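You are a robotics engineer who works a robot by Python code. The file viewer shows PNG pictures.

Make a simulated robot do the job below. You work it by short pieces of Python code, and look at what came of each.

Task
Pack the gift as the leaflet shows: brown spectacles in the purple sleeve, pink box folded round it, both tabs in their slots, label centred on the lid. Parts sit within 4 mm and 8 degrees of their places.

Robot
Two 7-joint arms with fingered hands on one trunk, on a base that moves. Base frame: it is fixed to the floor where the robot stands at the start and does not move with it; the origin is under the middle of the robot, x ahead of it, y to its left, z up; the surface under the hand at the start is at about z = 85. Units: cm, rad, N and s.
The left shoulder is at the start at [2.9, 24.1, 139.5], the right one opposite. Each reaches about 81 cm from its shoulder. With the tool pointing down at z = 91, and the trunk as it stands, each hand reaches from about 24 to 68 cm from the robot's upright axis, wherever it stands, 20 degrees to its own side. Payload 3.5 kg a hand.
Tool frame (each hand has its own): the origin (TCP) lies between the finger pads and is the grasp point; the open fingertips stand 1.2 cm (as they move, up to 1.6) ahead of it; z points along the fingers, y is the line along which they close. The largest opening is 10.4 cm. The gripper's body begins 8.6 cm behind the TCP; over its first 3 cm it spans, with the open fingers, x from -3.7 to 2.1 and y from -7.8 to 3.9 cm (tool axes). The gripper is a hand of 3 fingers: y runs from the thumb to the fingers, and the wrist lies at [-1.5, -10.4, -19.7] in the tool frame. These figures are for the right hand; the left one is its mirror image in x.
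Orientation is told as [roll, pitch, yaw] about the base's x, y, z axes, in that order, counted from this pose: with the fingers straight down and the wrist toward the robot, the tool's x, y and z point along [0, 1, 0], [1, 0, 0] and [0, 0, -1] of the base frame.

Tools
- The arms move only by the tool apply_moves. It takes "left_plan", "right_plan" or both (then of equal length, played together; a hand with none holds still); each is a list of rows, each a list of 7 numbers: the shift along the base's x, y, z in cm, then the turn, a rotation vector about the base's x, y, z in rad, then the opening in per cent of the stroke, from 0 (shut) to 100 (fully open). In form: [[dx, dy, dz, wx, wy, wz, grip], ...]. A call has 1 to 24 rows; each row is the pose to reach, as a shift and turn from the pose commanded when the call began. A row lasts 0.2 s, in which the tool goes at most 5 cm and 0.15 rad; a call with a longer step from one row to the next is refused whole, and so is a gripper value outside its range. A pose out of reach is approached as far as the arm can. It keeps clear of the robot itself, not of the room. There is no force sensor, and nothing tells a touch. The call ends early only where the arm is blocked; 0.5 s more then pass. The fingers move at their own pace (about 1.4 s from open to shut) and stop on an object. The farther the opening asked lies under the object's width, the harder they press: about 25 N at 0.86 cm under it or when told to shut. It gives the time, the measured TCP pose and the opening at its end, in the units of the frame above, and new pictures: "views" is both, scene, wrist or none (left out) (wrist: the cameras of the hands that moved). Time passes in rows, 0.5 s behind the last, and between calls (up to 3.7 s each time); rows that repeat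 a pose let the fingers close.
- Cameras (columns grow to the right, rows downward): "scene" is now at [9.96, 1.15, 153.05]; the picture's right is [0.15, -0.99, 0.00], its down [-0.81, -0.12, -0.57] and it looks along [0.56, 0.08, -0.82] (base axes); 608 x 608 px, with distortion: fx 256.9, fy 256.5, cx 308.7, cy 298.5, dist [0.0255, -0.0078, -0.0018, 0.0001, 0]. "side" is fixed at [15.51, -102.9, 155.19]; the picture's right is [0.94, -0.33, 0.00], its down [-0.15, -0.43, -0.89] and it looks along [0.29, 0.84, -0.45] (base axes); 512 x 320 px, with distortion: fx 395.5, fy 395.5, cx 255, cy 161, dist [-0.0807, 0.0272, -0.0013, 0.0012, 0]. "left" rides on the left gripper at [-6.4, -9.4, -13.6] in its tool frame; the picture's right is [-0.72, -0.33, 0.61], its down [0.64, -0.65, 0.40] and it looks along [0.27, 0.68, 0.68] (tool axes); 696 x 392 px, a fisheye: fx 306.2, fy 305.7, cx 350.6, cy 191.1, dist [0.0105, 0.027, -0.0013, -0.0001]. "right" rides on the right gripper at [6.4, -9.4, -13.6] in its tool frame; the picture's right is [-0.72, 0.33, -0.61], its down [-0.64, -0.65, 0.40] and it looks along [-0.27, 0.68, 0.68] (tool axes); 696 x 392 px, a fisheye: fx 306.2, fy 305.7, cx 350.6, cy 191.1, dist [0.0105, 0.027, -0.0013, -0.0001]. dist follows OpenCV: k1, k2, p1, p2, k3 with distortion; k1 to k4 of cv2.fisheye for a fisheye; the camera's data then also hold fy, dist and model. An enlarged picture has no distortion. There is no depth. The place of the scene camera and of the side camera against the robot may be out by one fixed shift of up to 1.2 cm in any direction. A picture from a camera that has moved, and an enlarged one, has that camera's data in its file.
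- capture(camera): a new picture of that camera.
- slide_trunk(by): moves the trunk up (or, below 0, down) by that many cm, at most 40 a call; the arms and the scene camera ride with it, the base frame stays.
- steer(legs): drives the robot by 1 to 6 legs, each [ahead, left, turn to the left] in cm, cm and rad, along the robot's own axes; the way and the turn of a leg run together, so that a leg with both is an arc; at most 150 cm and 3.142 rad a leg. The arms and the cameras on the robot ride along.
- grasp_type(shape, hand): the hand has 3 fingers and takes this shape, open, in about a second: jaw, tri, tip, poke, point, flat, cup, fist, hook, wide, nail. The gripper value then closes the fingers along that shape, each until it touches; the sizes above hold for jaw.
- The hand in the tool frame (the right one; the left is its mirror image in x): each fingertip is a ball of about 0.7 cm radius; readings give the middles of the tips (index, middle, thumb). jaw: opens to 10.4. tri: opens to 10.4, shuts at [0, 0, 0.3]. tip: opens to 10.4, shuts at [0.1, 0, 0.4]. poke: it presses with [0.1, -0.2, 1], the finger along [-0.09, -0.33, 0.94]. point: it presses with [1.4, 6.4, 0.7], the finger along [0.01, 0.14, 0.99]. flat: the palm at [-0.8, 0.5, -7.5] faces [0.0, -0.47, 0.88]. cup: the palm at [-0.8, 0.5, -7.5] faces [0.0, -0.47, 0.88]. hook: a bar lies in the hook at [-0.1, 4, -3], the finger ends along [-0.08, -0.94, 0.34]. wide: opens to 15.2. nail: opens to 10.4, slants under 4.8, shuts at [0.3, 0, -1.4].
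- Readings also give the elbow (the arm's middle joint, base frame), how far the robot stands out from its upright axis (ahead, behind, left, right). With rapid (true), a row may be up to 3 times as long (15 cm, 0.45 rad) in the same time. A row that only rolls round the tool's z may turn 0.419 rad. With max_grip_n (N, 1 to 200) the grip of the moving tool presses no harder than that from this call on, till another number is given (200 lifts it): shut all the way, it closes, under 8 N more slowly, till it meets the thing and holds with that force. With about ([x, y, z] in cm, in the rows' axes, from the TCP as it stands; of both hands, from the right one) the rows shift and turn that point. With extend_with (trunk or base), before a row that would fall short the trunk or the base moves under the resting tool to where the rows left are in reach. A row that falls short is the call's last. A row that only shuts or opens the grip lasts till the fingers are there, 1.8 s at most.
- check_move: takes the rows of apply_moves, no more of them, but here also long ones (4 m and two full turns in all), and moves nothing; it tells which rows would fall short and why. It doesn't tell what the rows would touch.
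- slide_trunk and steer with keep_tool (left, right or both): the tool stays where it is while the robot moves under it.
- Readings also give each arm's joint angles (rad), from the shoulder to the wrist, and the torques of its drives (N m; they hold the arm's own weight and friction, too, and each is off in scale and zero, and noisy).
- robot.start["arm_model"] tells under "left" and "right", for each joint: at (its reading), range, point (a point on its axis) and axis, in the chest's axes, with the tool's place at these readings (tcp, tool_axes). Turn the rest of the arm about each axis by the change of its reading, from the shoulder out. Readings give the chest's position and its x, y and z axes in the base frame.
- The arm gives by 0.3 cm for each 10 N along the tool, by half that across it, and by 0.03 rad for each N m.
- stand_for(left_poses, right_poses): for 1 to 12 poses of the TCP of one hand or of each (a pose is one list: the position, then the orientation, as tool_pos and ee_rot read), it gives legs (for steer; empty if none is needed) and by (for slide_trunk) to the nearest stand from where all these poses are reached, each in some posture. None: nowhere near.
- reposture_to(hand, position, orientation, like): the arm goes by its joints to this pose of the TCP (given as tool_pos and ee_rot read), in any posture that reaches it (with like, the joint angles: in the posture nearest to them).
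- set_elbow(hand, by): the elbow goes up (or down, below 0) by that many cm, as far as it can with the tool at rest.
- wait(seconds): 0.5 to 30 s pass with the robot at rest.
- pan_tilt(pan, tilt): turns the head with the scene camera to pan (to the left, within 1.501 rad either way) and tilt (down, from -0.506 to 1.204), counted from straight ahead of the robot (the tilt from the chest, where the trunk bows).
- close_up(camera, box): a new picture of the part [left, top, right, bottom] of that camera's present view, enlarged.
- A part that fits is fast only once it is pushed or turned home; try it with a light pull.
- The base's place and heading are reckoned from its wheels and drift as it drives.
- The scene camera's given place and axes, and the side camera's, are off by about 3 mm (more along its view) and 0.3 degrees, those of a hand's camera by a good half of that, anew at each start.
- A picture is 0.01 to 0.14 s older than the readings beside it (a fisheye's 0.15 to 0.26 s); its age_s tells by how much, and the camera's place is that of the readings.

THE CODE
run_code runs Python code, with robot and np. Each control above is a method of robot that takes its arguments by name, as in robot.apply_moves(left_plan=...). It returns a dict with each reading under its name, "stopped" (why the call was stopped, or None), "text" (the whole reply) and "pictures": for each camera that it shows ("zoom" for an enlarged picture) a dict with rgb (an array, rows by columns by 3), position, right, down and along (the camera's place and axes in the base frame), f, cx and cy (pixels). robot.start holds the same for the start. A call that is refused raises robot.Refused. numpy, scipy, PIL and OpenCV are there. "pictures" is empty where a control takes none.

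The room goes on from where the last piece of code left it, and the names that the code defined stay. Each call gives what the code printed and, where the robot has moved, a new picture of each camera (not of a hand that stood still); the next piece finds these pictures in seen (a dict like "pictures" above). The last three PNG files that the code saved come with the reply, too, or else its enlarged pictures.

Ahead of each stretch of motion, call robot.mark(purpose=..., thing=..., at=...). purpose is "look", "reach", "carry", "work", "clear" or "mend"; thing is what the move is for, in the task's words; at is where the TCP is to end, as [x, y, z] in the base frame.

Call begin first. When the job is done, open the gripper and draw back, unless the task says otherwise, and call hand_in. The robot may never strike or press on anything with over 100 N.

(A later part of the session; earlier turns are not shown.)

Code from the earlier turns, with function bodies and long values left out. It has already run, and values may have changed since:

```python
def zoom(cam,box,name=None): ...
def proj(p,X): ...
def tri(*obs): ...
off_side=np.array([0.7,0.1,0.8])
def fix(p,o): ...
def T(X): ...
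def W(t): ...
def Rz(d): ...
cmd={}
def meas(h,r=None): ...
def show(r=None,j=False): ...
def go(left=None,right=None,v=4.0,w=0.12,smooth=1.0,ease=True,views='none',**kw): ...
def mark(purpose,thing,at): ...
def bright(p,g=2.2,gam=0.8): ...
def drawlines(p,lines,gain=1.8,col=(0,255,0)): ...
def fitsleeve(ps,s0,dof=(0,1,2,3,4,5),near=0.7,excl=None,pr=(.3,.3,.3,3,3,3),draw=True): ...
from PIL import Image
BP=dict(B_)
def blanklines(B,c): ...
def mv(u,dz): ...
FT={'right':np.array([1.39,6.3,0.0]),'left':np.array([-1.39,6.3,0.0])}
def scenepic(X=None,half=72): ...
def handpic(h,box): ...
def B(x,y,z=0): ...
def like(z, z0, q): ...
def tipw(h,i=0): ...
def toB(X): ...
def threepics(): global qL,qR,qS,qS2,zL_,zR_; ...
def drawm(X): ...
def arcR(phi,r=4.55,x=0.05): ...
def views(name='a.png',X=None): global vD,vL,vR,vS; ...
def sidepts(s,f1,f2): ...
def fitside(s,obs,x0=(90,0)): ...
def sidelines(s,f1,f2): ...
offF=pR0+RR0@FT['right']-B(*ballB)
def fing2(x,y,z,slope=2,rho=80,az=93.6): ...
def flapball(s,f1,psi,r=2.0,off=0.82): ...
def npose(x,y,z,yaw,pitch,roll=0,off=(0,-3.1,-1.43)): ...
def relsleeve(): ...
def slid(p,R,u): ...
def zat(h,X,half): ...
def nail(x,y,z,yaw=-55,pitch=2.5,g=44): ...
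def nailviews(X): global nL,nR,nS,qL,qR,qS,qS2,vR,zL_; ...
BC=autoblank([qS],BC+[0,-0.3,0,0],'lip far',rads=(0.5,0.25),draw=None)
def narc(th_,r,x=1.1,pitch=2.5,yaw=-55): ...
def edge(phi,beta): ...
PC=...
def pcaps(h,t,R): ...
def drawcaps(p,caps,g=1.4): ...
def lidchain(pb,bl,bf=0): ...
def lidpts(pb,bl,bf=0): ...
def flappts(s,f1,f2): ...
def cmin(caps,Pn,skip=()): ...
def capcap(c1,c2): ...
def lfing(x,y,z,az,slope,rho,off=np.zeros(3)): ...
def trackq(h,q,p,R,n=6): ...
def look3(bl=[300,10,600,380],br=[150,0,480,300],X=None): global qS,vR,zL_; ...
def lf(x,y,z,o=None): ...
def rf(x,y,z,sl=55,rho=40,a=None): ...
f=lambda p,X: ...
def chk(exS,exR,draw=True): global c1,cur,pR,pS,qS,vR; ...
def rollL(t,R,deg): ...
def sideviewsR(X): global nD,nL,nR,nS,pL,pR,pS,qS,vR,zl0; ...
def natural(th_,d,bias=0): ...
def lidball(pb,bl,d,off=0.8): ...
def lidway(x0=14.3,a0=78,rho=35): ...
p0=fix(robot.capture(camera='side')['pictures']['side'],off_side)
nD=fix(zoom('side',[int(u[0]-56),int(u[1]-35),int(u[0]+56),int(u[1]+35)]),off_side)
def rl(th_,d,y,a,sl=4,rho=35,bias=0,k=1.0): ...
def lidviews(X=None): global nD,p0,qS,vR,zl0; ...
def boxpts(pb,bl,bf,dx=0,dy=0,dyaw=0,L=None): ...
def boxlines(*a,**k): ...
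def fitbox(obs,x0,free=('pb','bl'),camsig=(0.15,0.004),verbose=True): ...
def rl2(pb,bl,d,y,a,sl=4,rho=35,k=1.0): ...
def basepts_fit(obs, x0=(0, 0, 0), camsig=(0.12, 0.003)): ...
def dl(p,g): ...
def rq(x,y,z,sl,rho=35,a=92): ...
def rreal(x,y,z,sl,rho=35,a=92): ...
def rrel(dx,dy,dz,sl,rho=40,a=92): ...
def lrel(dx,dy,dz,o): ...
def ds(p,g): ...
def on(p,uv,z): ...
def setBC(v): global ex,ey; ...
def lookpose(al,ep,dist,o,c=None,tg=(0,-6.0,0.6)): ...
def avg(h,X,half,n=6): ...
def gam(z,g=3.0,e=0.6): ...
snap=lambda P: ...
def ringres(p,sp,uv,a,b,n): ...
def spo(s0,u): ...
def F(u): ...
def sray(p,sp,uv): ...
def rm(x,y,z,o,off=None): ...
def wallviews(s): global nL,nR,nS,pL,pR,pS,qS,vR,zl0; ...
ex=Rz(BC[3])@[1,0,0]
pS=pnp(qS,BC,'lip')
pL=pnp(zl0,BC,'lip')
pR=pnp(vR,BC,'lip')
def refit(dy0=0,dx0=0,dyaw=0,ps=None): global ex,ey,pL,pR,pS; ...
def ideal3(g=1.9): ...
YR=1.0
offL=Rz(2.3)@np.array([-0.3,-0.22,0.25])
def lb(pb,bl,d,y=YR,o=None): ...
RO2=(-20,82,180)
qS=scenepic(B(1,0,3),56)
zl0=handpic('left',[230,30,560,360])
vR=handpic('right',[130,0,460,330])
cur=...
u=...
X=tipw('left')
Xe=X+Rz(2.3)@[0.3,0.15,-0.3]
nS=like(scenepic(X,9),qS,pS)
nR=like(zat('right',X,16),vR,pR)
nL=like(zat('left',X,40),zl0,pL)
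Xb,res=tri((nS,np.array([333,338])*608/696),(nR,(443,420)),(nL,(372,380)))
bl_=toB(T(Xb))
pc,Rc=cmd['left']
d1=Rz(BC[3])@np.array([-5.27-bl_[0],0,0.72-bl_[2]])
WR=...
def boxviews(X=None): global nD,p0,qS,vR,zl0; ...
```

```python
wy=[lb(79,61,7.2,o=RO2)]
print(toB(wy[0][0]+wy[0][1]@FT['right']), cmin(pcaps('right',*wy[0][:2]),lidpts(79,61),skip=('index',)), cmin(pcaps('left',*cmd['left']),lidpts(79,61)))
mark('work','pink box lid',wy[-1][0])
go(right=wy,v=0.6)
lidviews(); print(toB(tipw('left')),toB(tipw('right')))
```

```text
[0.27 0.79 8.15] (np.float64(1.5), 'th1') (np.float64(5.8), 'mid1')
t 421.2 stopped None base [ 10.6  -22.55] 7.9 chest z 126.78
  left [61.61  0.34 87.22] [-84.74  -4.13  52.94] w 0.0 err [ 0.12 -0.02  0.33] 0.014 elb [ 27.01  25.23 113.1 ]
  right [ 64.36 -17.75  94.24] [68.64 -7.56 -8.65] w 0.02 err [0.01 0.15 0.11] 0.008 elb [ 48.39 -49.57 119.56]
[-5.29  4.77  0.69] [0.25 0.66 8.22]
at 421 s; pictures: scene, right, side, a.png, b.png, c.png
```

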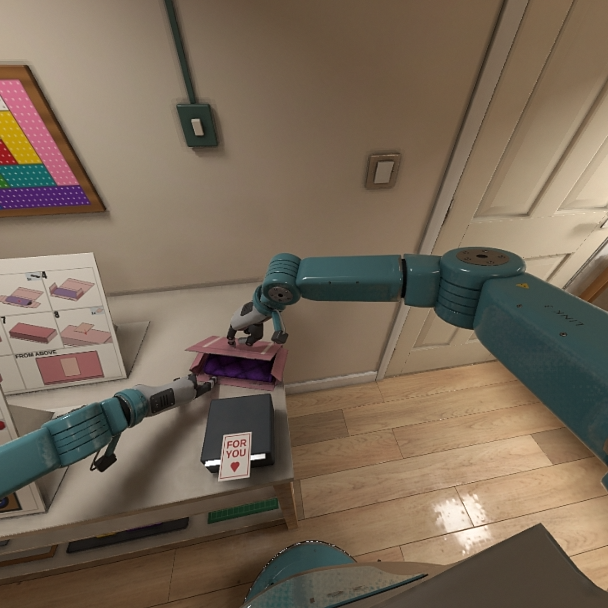

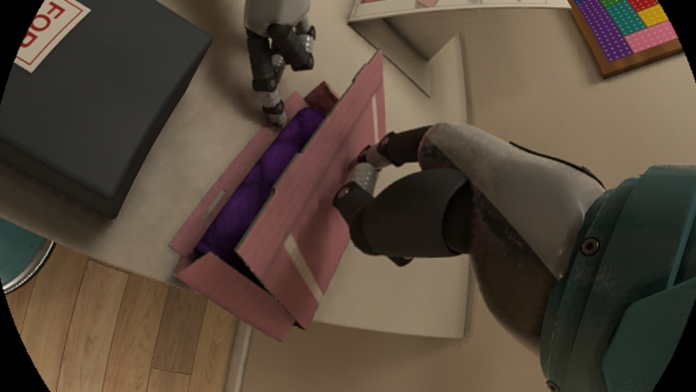

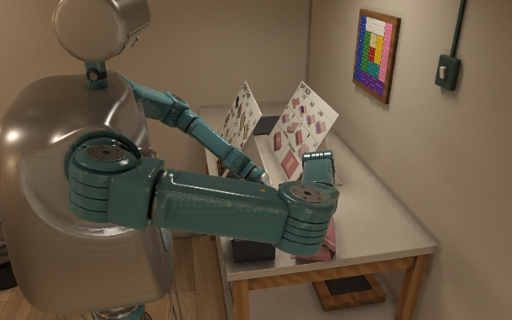

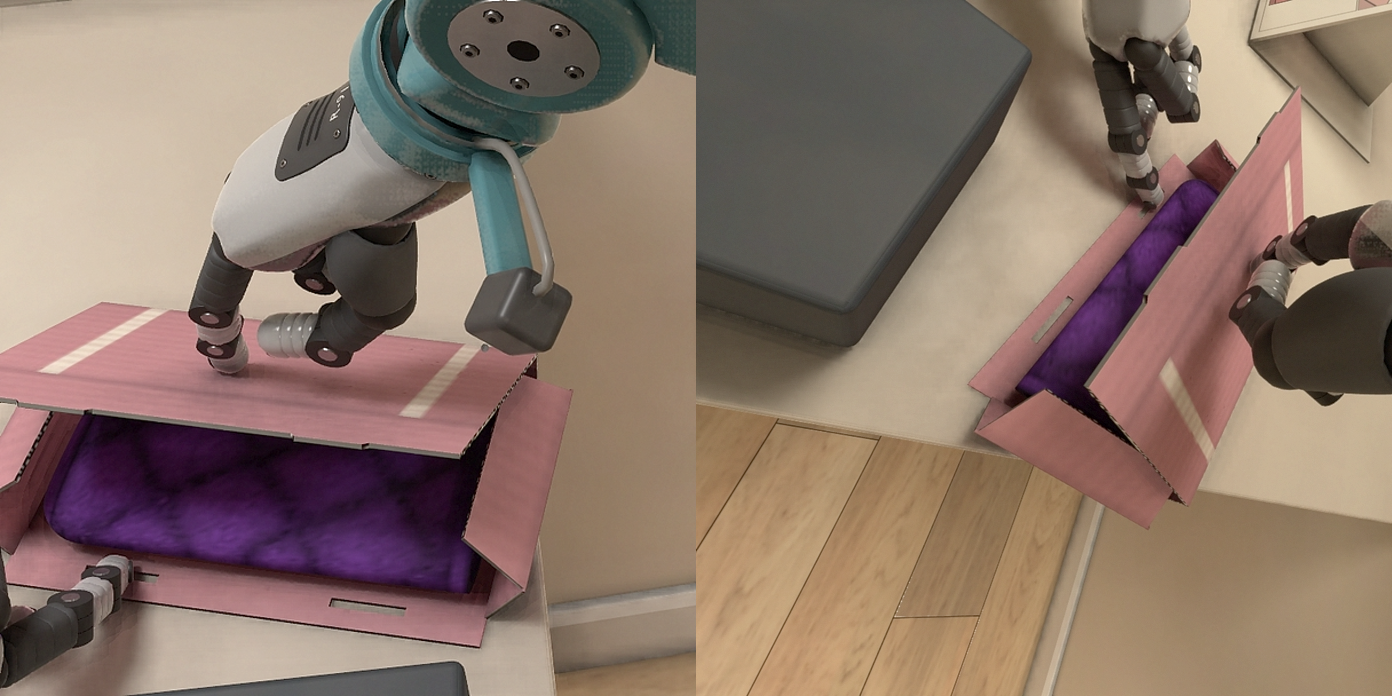

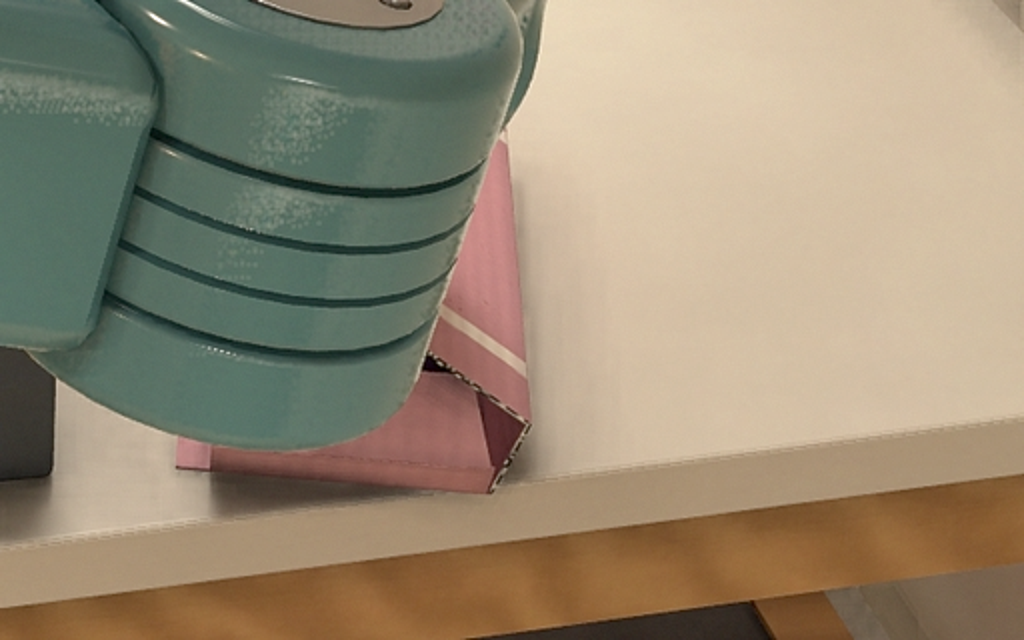

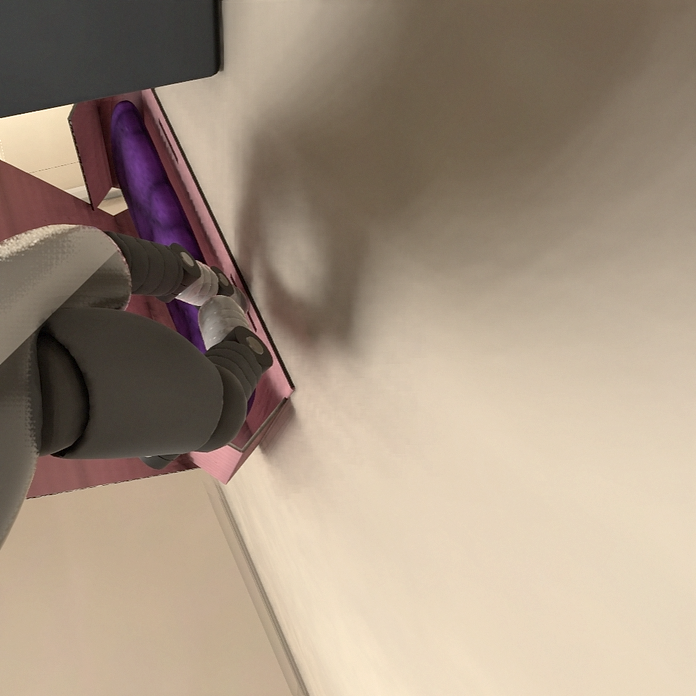

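```python
print(qS['rgb'].shape,vR['rgb'].shape,nD['rgb'].shape)
sS=qS['rgb'].shape[1]/696; sR=vR['rgb'].shape[1]/696; sD=nD['rgb'].shape[1]/1024
obs=[(qS,{'lL':(103,303),'lR':(536,353),'eR':(462,457),'lipR':(482,646)},sS),(vR,{'eR':(390,385),'lR':(490,503),'eL':(602,88),'lipR':(273,386)},sR),(nD,{'bR':(492,492),'lR':(530,425),'lipR':(178,467)},sD)]
v,L,ps=fitbox(obs,dict(pb=70,bl=70),free=('pb','bl','bf','dx','dy','dyaw'),camsig=(0.3,0.006))
g=lambda p:np.array(Image.fromarray(drawlines(p,boxlines(**v),1.4)).resize((696,696),Image.BICUBIC))
Image.fromarray(np.hstack([g(ps[0]),g(ps[1])])).save('a.png')
print(lidchain(v['pb'],v['bl'],v['bf']))
```

```text
(608, 608, 3) (696, 696, 3) (320, 512, 3)
{'pb': 72.17, 'bl': 70.68, 'bf': -0.0, 'dx': -0.03, 'dy': 0.16, 'dyaw': 0.63} res cm [-0.05  0.05  0.12  0.07  0.   -0.06 -0.07 -0.07  0.01  0.06  0.02  0.14 -0.08 -0.03  0.04 -0.15  0.02 -0.   -0.03  0.03  0.01 -0.03]
[[ 4.8  -0.09]
 [ 5.75  2.86]
 [-1.94  8.69]
 [-4.33 10.5 ]]
at 421 s; pictures: a.png
```

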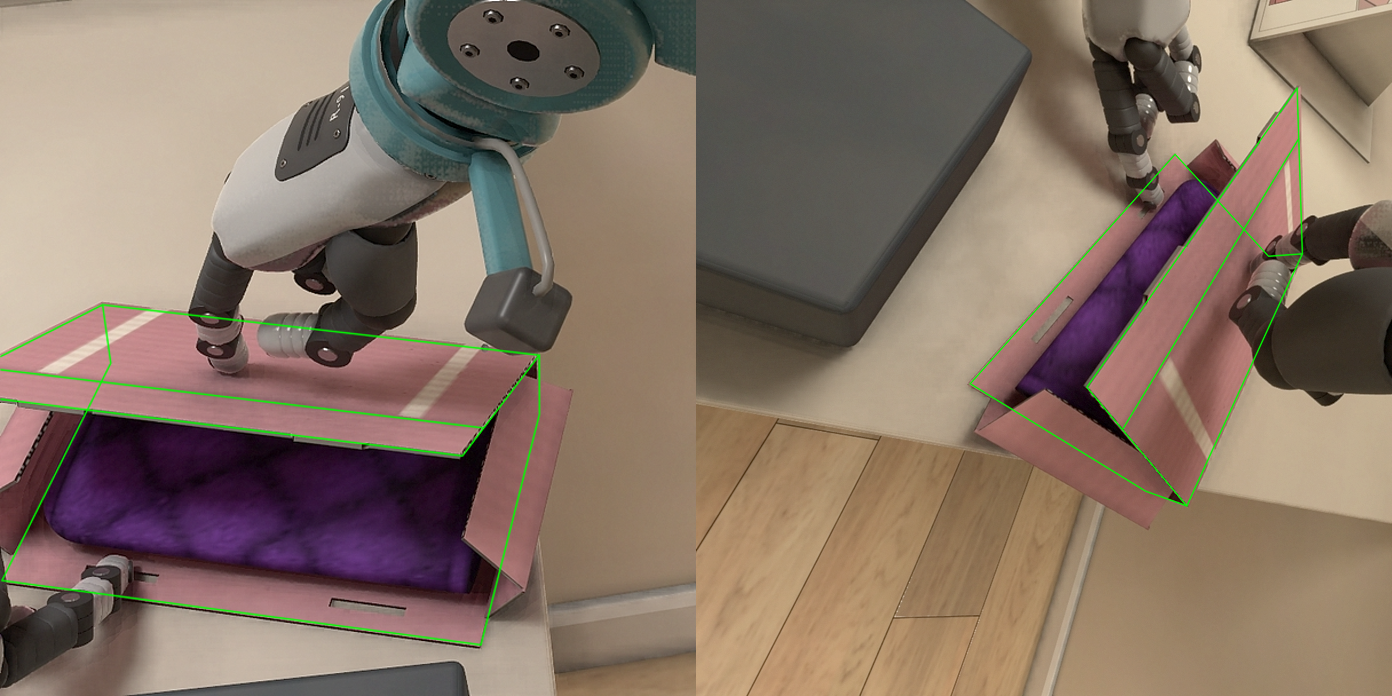

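```python
z1=zat('right',B(2,-9.7,3),60); z2=scenepic(B(1,10,3),28); z3=scenepic(B(1,-10,3),28)
g=lambda p:np.array(Image.fromarray(bright(p,1.6)).resize((696,696),Image.BICUBIC))
Image.fromarray(np.hstack([g(z2),g(z3)])).save('a.png'); Image.fromarray(g(z1)).save('b.png')
```

```text
at 421 s; pictures: a.png, b.png
```

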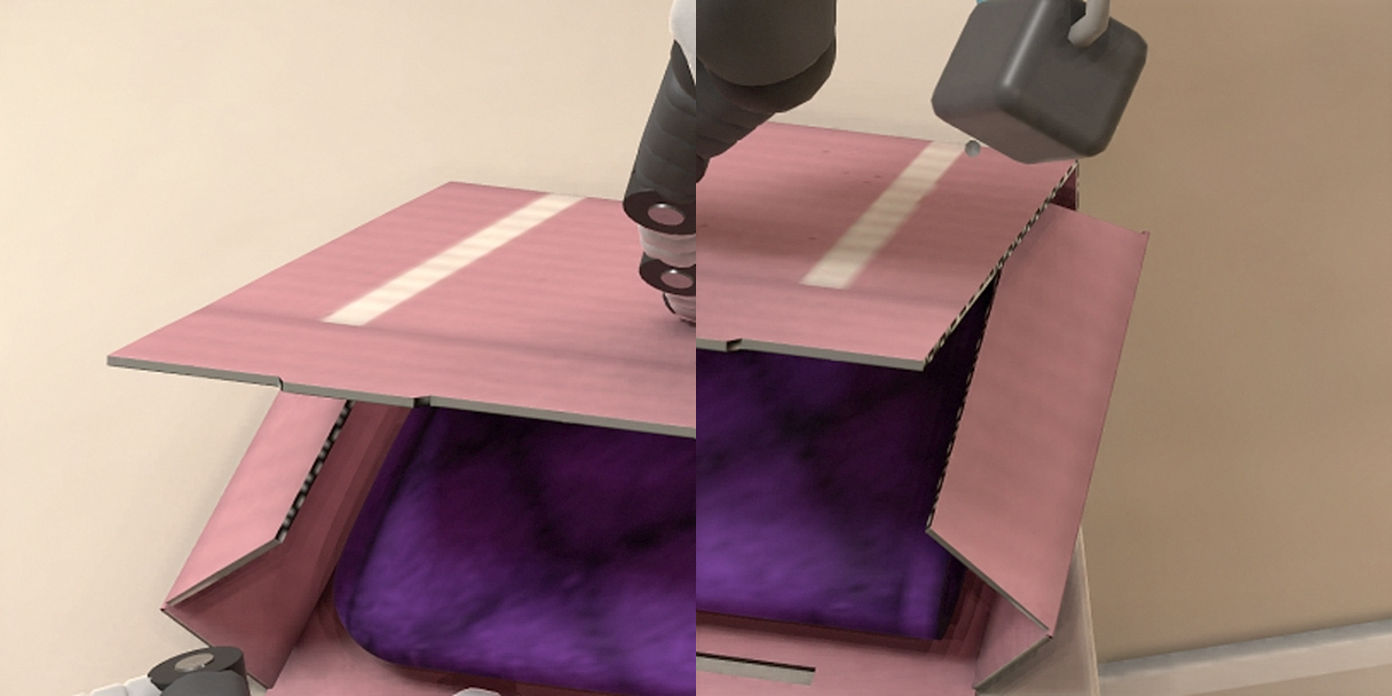

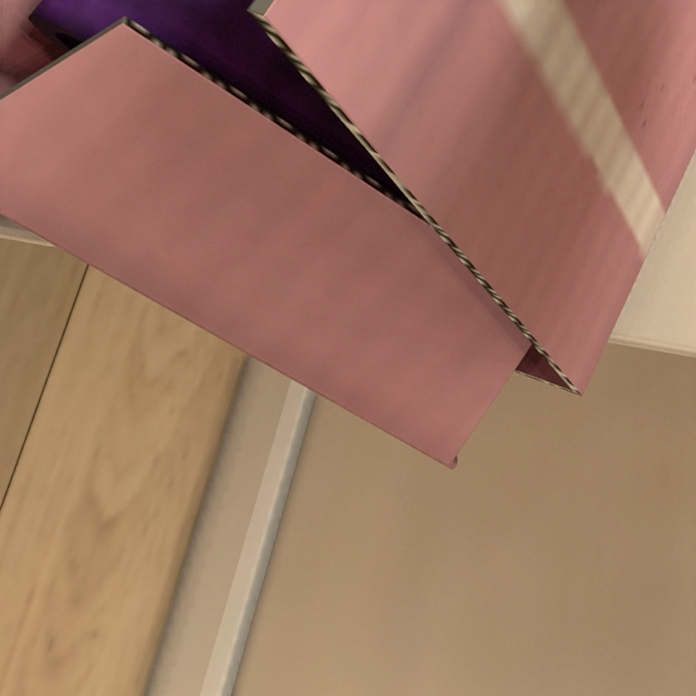

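```python
s2=z2['rgb'].shape[1]/696
c2=like(z2,qS,ps[0]); c3=like(z3,qS,ps[0]); c1=like(z1,vR,ps[1])
BCold=BC.copy(); setBC(v)
aL=fitside(1,[(c2,{'1f':(162,607),'2f':(281,538)},s2),(ps[1],{'2f':(521,141)},sR)],(60,80))
aR=fitside(-1,[(c3,{'1f':(356,636),'2f':(232,528),'1b':(452,233)},s2),(c1,{'2f':(127,19),'1b':(455,468)},z1['rgb'].shape[1]/696)],(60,80))
for s,a in((1,aL),(-1,aR)): print({k:toB(x).round(2) for k,x in sidepts(s,*a).items() if k[1]=='b'})
```

```text
BC [ 64.94 -11.91  84.96 -17.53]
wall 59.7 flap 85.9 res px 14.8
wall 54.9 flap 89.1 res px 4.7
{'0b': array([ 4.68,  9.72, -0.09]), '1b': array([ 4.68, 11.21,  2.45]), '2b': array([3.88, 8.75, 4.14])}
{'0b': array([ 4.68, -9.72, -0.09]), '1b': array([  4.68, -11.42,   2.32]), '2b': array([ 3.88, -9.  ,  4.07])}
at 421 s; pictures: none, as the robot has not moved
```

```python
print(toB(tipw('left')),toB(tipw('right')), toB(cmd['right'][0]+cmd['right'][1]@FT['right']-offF))
for pb,bl in((72,80),(72,88),(80,76),(80,80),(85,76),(80,85),(80,90)):
    t=lb(pb,bl,7.3,o=RO2)
    print(pb,bl,lidball(pb,bl,7.3).round(2),lidchain(pb,bl)[-1].round(2),'L',cmin(pcaps('left',*cmd['left']),lidpts(pb,bl)),'R',cmin(pcaps('right',*t[:2]),lidpts(pb,bl),skip=('index',)),capcap(pcaps('left',*cmd['left']),pcaps('right',*t[:2])))
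for n,a,b,r in pcaps('left',*cmd['left']): print(n,toB(a).round(1),toB(b).round(1),r)
print('disp',np.array([toB([52.4,y,91.8]) for y in(-19.45,-7.1)]).round(1))
for n,a,b,r in pcaps('right',*cmd['right']): print(n,toB(a).round(1),toB(b).round(1),r)
```

```text
[-5.2   4.67  0.69] [0.28 0.49 8.22] [0.43 0.84 8.19]
72 80 [-0.31  6.99] [-5.41  8.8 ] L (np.float64(3.3), 'mid1') R (np.float64(2.0), 'th1') (np.float64(7.4), 'index', 'index')
72 88 [-0.83  6.11] [-6.13  7.18] L (np.float64(1.7), 'mid1') R (np.float64(2.3), 'th1') (np.float64(6.5), 'index', 'index')
80 76 [-1.01  6.66] [-6.22  8.11] L (np.float64(2.2), 'mid1') R (np.float64(2.2), 'th1') (np.float64(6.7), 'index', 'index')
80 80 [-1.25  6.21] [-6.55  7.29] L (np.float64(1.4), 'mid1') R (np.float64(2.3), 'th1') (np.float64(6.3), 'index', 'index')
85 76 [-1.57  6.13] [-6.89  7.12] L (np.float64(1.1), 'mid1') R (np.float64(2.4), 'th1') (np.float64(6.0), 'index', 'index')
80 85 [-1.51  5.63] [-6.88  6.24] L (np.float64(0.5), 'mid1') R (np.float64(2.5), 'th1') (np.float64(5.8), 'index', 'index')
80 90 [-1.71  5.02] [-7.12  5.16] L (np.float64(-0.5), 'mid1') R (np.float64(2.6), 'th1') (np.float64(5.3), 'index', 'index')
index [-5.3  4.6  0.3] [-8.7  3.6  3.1] 0.8
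index2 [-8.7  3.6  3.1] [-12.2   2.6   6. ] 1.15
mid1 [-10.6   3.4   7.6] [-7.7  6.8  4.8] 1.15
mid2 [-7.7  6.8  4.8] [-8.8  9.4  5. ] 0.9
mid3 [-8.8  9.4  5. ] [-10.7   9.5   6.2] 0.8
th1 [-8.7  6.6  1.9] [-9.9  9.   2.8] 0.85
th2 [-9.9  9.   2.8] [-12.6  10.4   5.1] 1.3
th3 [-12.6  10.4   5.1] [-15.1  10.2   7.8] 2.0
palm [-12.4   4.    7.3] [-17.3   9.3  10.5] 2.6
wrist [-19.1  10.6  12.1] [-24.2  13.4  15.9] 4.0
cam [-24.1  13.3   5.8] [-26.3  14.1   6.3] 2.0
mount [-25.6  13.8   6.1] [-22.8  11.7  12.1] 1.2
disp [[ -9.7 -11.    6.8]
 [-13.4   0.8   6.8]]
index [0.3 0.5 8.1] [-0.3  0.5 12.6] 0.8
index2 [-0.3  0.5 12.6] [-0.9  0.4 17.1] 1.15
mid1 [ 1.5  0.1 17.1] [ 2.1 -2.5 12.5] 1.15
mid2 [ 2.1 -2.5 12.5] [ 1.8 -5.2 12.8] 0.9
mid3 [ 1.8 -5.2 12.8] [ 1.4 -5.8 15. ] 0.8
th1 [-0.7 -2.4 11.1] [-0.5 -5.1 12.1] 0.85
th2 [-0.5 -5.1 12.1] [-0.5 -7.2 15.2] 1.3
th3 [-0.5 -7.2 15.2] [-0.5 -7.7 18.9] 2.0
palm [ 0.1 -0.9 18. ] [-0.2 -7.5 22.5] 2.6
wrist [-0.2 -9.2 24.6] [ -0.7 -13.4  30.1] 4.0
cam [ -7.6 -12.9  22.8] [ -8.7 -14.2  24.5] 2.0
mount [ -8.4 -13.8  24. ] [ -2.7 -11.3  26.8] 1.2
at 421 s; pictures: none, as the robot has not moved
```

```python
YR=0.85
wy=[lb(80,80,7.3,y=YR,o=RO2)]
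mark('work','pink box lid',wy[-1][0])
go(right=wy,v=0.6)
lidviews(B(1,0,4)); print(toB(tipw('left')),toB(tipw('right')))
```

```text
t 423.1 stopped None base [ 10.6  -22.55] 7.9 chest z 126.78
  left [61.39  0.44 87.12] [-84.91  -3.95  52.83] w 9.62 err [-0.1   0.08  0.23] 0.018 elb [ 26.96  24.91 113.16]
  right [ 62.67 -17.31  92.15] [68.47 -7.68 -8.71] w 9.62 err [-0.08  0.08  0.01] 0.009 elb [ 48.18 -49.41 118.47]
[-5.51  4.75  0.57] [-1.51  0.34  6.16]
at 423 s; pictures: scene, right, left, side, a.png, b.png, c.png
```

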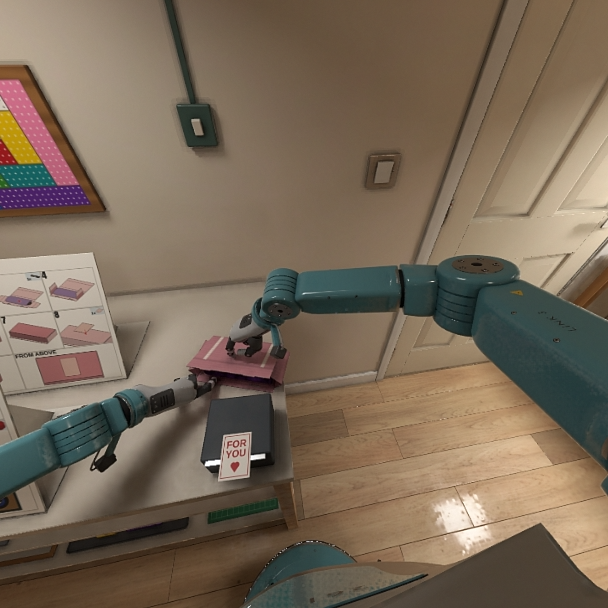

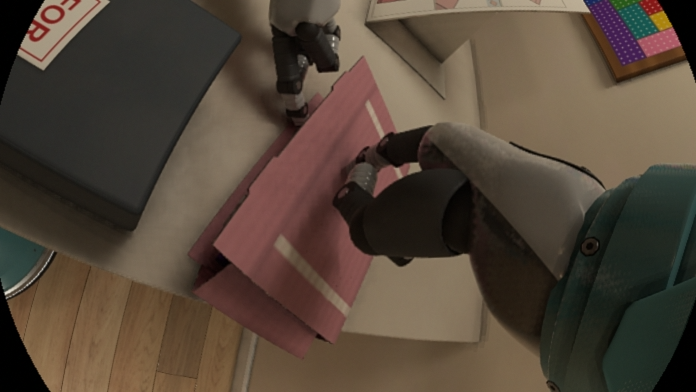

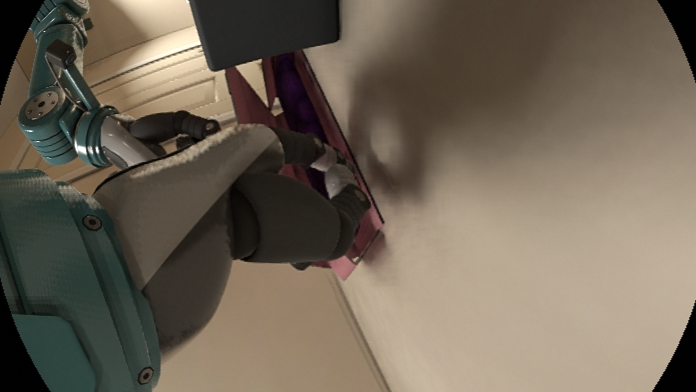

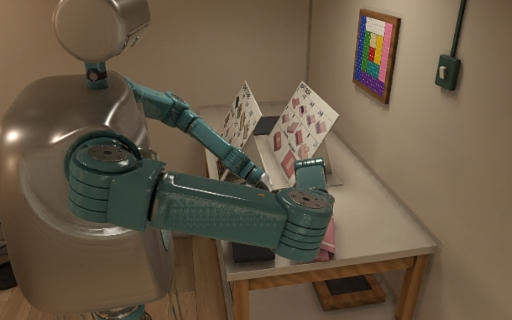

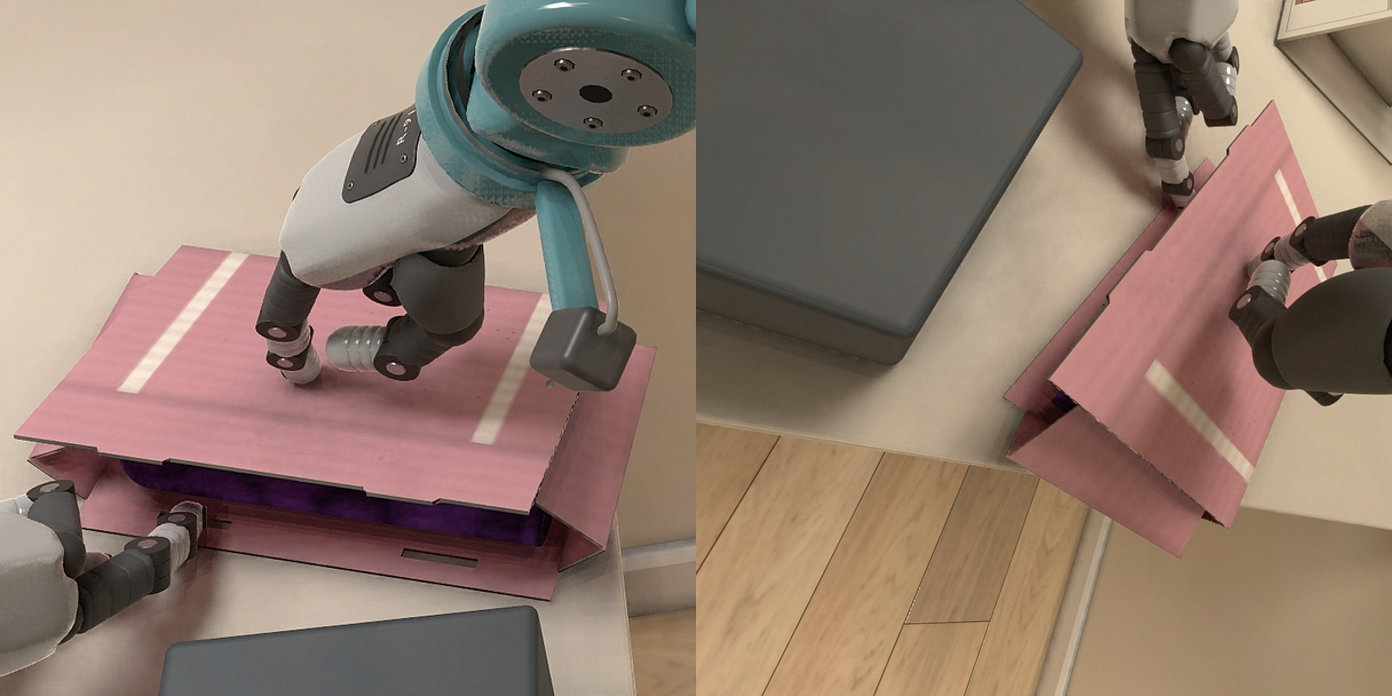

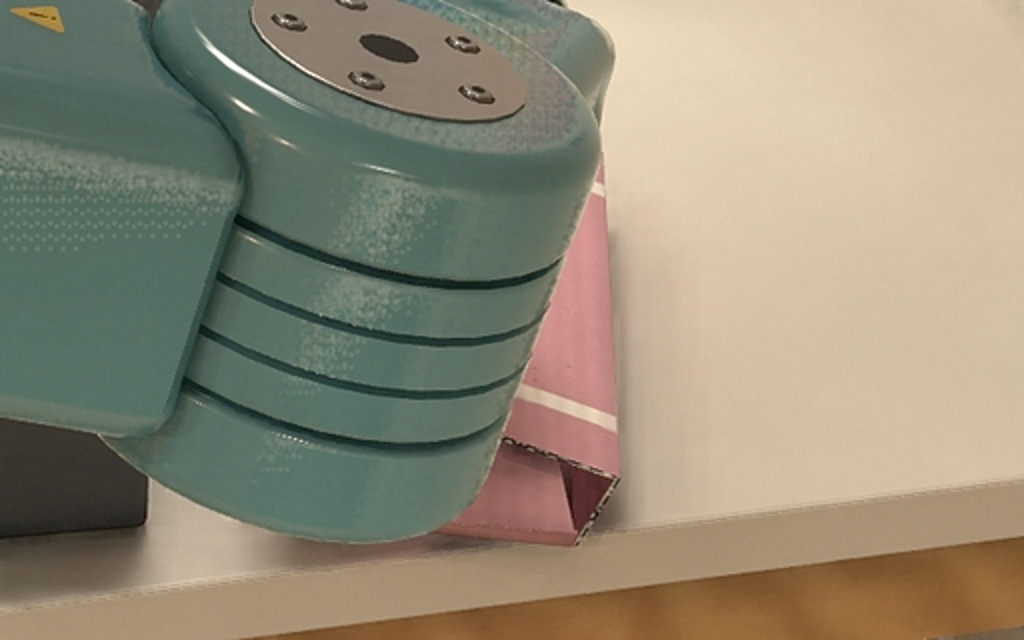

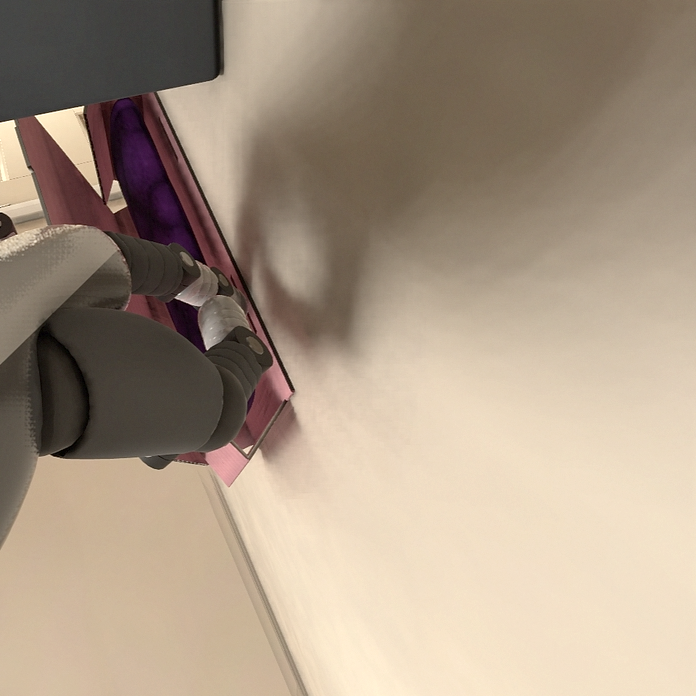

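```python
obs=[(qS,{'lL':(182,245),'eL':(14,434),'eR':(531,511),'lipR':(552,599)},sS),(vR,{'eR':(354,379),'lR':(533,526),'eL':(576,99),'lipR':(308,398)},sR),(nD,{'bR':(578,546),'lR':(620,477)},sD)]
v,L,ps=fitbox(obs,dict(pb=70,bl=90),free=('pb','bl','bf','dx','dy','dyaw'),camsig=(0.3,0.006))
g=lambda p:np.array(Image.fromarray(drawlines(p,boxlines(**v),1.4)).resize((696,696),Image.BICUBIC))
Image.fromarray(np.hstack([g(ps[0]),g(ps[1])])).save('a.png')
print(lidchain(v['pb'],v['bl'],v['bf']))
show(j=True)
```

```text
{'pb': 69.35, 'bl': 92.42, 'bf': 0.0, 'dx': -0.25, 'dy': -0.12, 'dyaw': -1.03} res cm [-0.01  0.05  0.   -0.02  0.01  0.01 -0.01 -0.04  0.01  0.03 -0.04  0.06 -0.02 -0.02  0.04 -0.07  0.02 -0.08 -0.02  0.08]
[[ 4.8  -0.09]
 [ 5.89  2.81]
 [-3.27  5.83]
 [-6.12  6.77]]
t 423.1 stopped None base [ 10.6  -22.55] 7.9 chest z 126.78
  left [61.39  0.44 87.12] [-84.91  -3.95  52.83] w 9.62 err [-0.1   0.08  0.23] 0.018 elb [ 26.96  24.91 113.16]
     q [ 0.99  0.85 -1.55  1.71  0.24 -0.23 -0.31] tq [ 7.34  3.45  2.8   1.18  0.04 -0.34 -0.09] tips [[-1.42, 6.2, 0.05], [1.07, -0.63, -5.8], [-1.65, 3.2, -2.64]]
  right [ 62.67 -17.31  92.15] [68.47 -7.68 -8.71] w 9.62 err [-0.08  0.08  0.01] 0.009 elb [ 48.18 -49.41 118.47]
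     q [ 1.38  0.36 -1.63  1.48  1.12 -0.9   0.12] tq [12.62 -0.85  5.53  1.07  0.19  0.34 -0.04] tips [[1.42, 6.17, -0.01], [-1.04, -0.73, -5.68], [1.69, 3.15, -2.64]]
at 423 s; pictures: a.png
```

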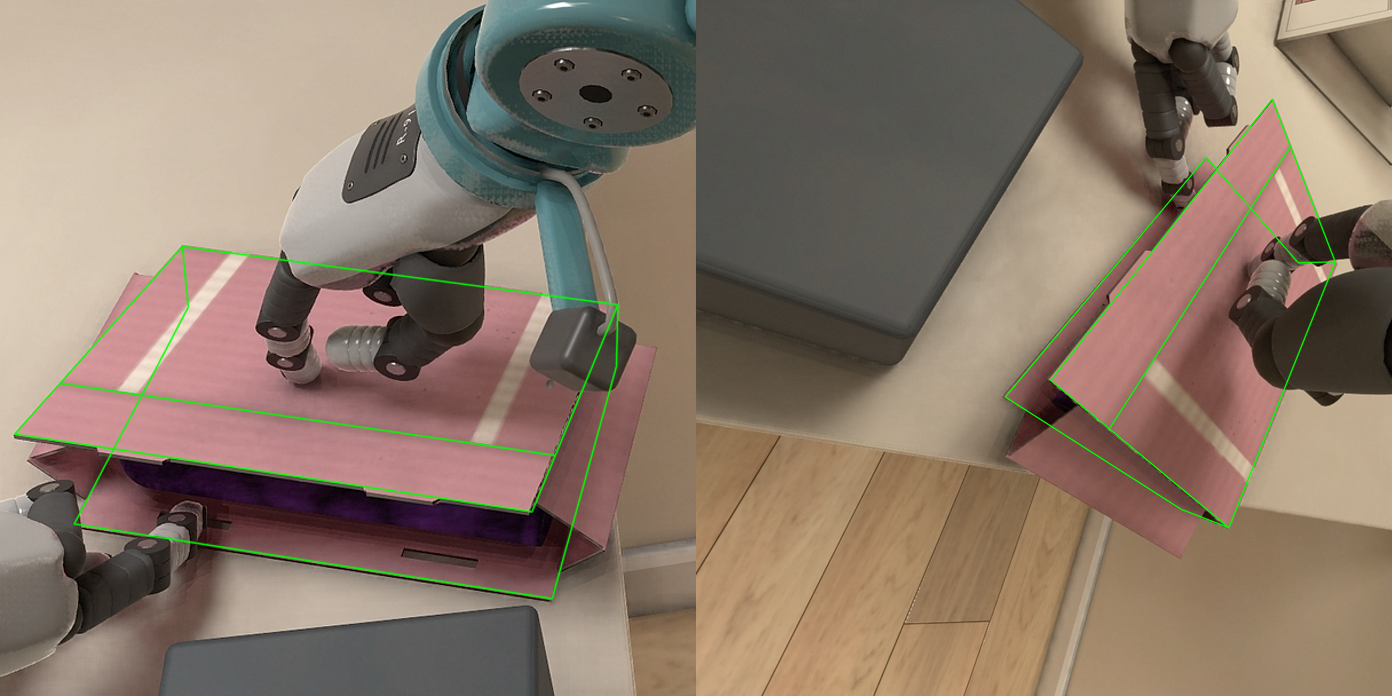

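```python
v_=dict(v); v_['dx']*=0.7; v_['dy']*=0.7; v_['dyaw']*=0.7; setBC(v_)
print([ (pb,bl,cmin(pcaps('left',*meas('left')),lidpts(pb,bl))) for pb,bl in((69,92.5),(90,72),(90,70),(92,68))])
p,R=cmd['right']; t=(p-1.15*ex+[0,0,0.3],R,100)
mark('work','pink box lid',t[0])
go(right=[t],v=0.4)
lidviews(B(1,0,4)); print(toB(tipw('left')),toB(tipw('right')))
```

```text
BC [ 64.75 -11.94  84.96 -18.25]
[(69, 92.5, (np.float64(1.3), 'mid1')), (90, 72, (np.float64(0.5), 'mid1')), (90, 70, (np.float64(0.9), 'mid1')), (92, 68, (np.float64(0.8), 'mid1'))]
t 424.6 stopped None base [ 10.6  -22.55] 7.9 chest z 126.78
  left [61.41  0.47 87.15] [-84.74  -4.07  52.94] w 9.62 err [-0.08  0.11  0.26] 0.015 elb [ 26.96  24.91 113.16]
  right [ 61.48 -16.93  92.52] [68.53 -7.73 -8.82] w 0.0 err [-0.18  0.09  0.08] 0.007 elb [ 48.09 -49.6  118.58]
[-5.37  4.82  0.59] [-2.58  0.54  6.52]
at 425 s; pictures: scene, right, side, a.png, b.png, c.png
```

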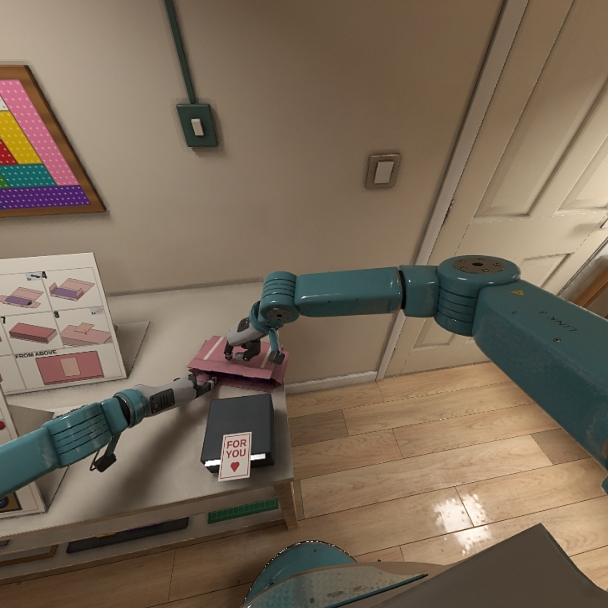

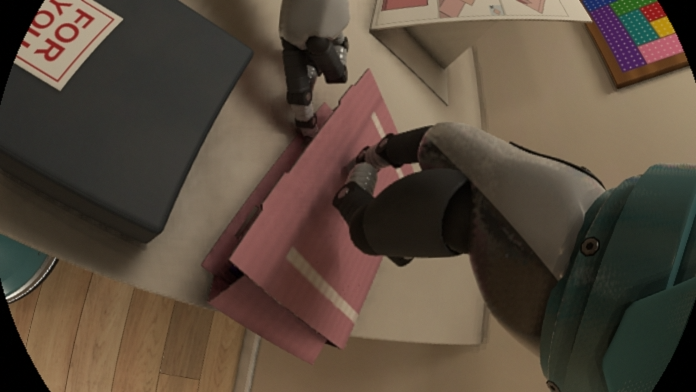

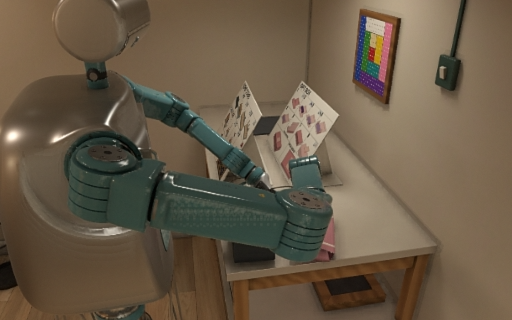

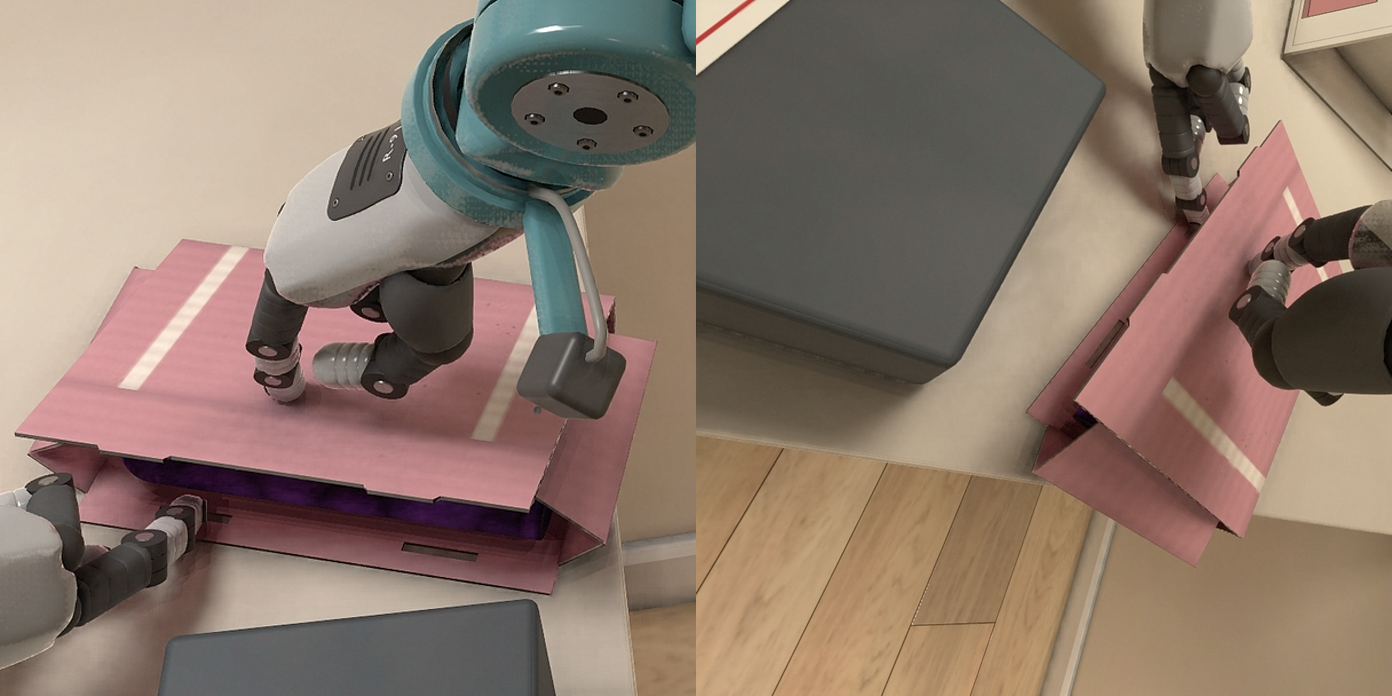

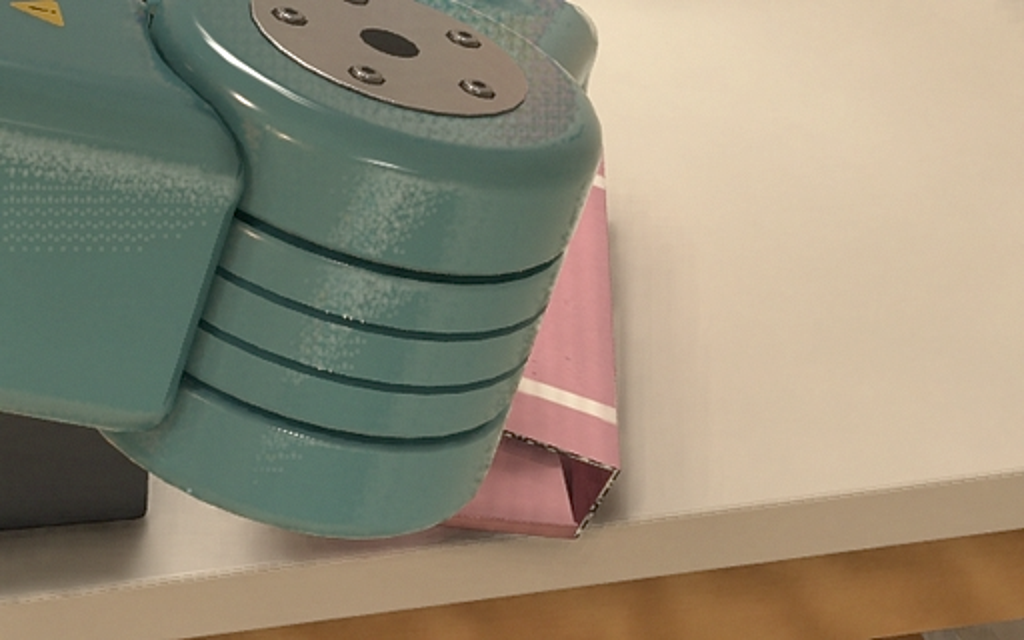

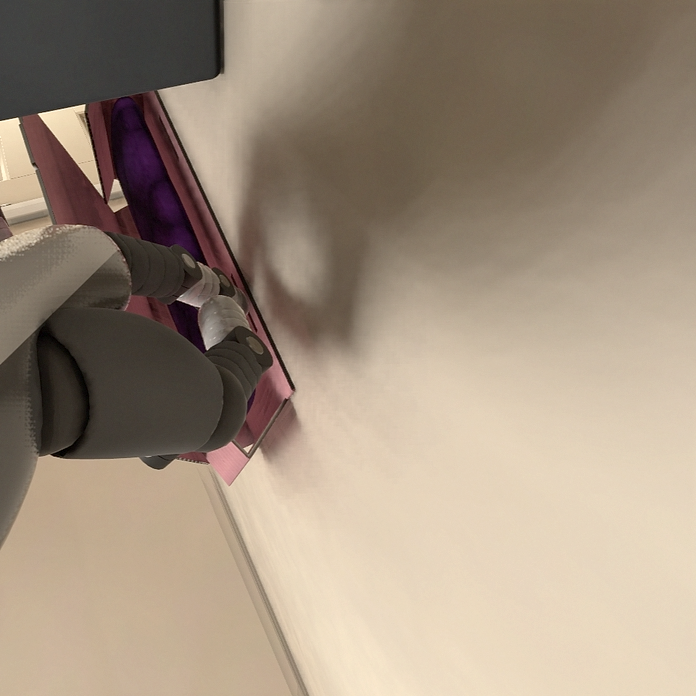

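```python
obs=[(qS,{'lL':(182,239),'lR':(615,296),'eL':(15,432),'eR':(533,509),'lipR':(554,594)},sS),(vR,{'eR':(376,399),'lR':(546,537),'eL':(585,120),'lipR':(331,412)},sR),(nD,{'bR':(578,538),'lR':(620,469)},sD)]
v,L,ps=fitbox(obs,dict(pb=70,bl=90),free=('pb','bl','bf','dx','dy','dyaw'),camsig=(0.3,0.006))
g=lambda p:np.array(Image.fromarray(drawlines(p,boxlines(**v),1.4)).resize((696,696),Image.BICUBIC))
Image.fromarray(np.hstack([g(ps[0]),g(ps[1])])).save('a.png')
setBC(v); P=lidchain(v['pb'],v['bl']); print(P)
a=np.radians(v['pb']+v['bl']); u_=np.array([np.cos(a),np.sin(a)]); n_=np.array([np.sin(a),-np.cos(a)])
for nm,X in(('meas',tipw('right')),('cmd',cmd['right'][0]+cmd['right'][1]@FT['right']-offF)):
    b=toB(X)[[0,2]]-P[1]; print(nm,toB(X),'d',b@u_,'n',b@n_)
for i in range(3):
    r=robot.capture(camera='scene'); print(np.array(r['right_joint torques']) if 'right_joint torques' in r else list(r.keys()))
show(j=True)
```

```text
{'pb': 68.91, 'bl': 93.89, 'bf': -0.0, 'dx': -0.12, 'dy': -0.07, 'dyaw': -0.42} res cm [-0.02  0.03  0.11  0.04  0.01  0.03 -0.03  0.01 -0.07 -0.1   0.08  0.04 -0.05  0.05 -0.04 -0.03  0.01 -0.06  0.01 -0.08 -0.01  0.08]
BC [ 64.61 -11.96  84.96 -18.67]
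[[ 4.8  -0.09]
 [ 5.92  2.8 ]
 [-3.3   5.66]
 [-6.17  6.54]]
meas [-2.46  0.58  6.52] d 9.102283489950944 n 1.070358850538133
cmd [-2.12  0.97  6.51] d 8.777416274677952 n 1.1659127993603668
['stopped', 'text', 'taken', 'pictures']
['stopped', 'text', 'taken', 'pictures']
['stopped', 'text', 'taken', 'pictures']
t 424.6 stopped None base [ 10.6  -22.55] 7.9 chest z 126.78
  left [61.41  0.47 87.15] [-84.74  -4.07  52.94] w 9.62 err [-0.08  0.11  0.26] 0.015 elb [ 26.96  24.91 113.16]
     q [ 0.99  0.85 -1.55  1.71  0.24 -0.23 -0.31] tq [ 6.46  2.88  2.85  1.1  -0.01 -0.37 -0.1 ] tips [[-1.42, 6.2, 0.05], [1.07, -0.63, -5.8], [-1.65, 3.2, -2.64]]
  right [ 61.48 -16.93  92.52] [68.53 -7.73 -8.82] w 0.0 err [-0.18  0.09  0.08] 0.007 elb [ 48.09 -49.6  118.58]
     q [ 1.38  0.36 -1.63  1.53  1.09 -0.93  0.17] tq [13.11 -1.19  5.68  1.27  0.13  0.39 -0.05] tips [[1.4, 6.32, -0.02], [-1.04, -0.73, -5.68], [1.69, 3.15, -2.64]]
at 425 s; pictures: a.png
```

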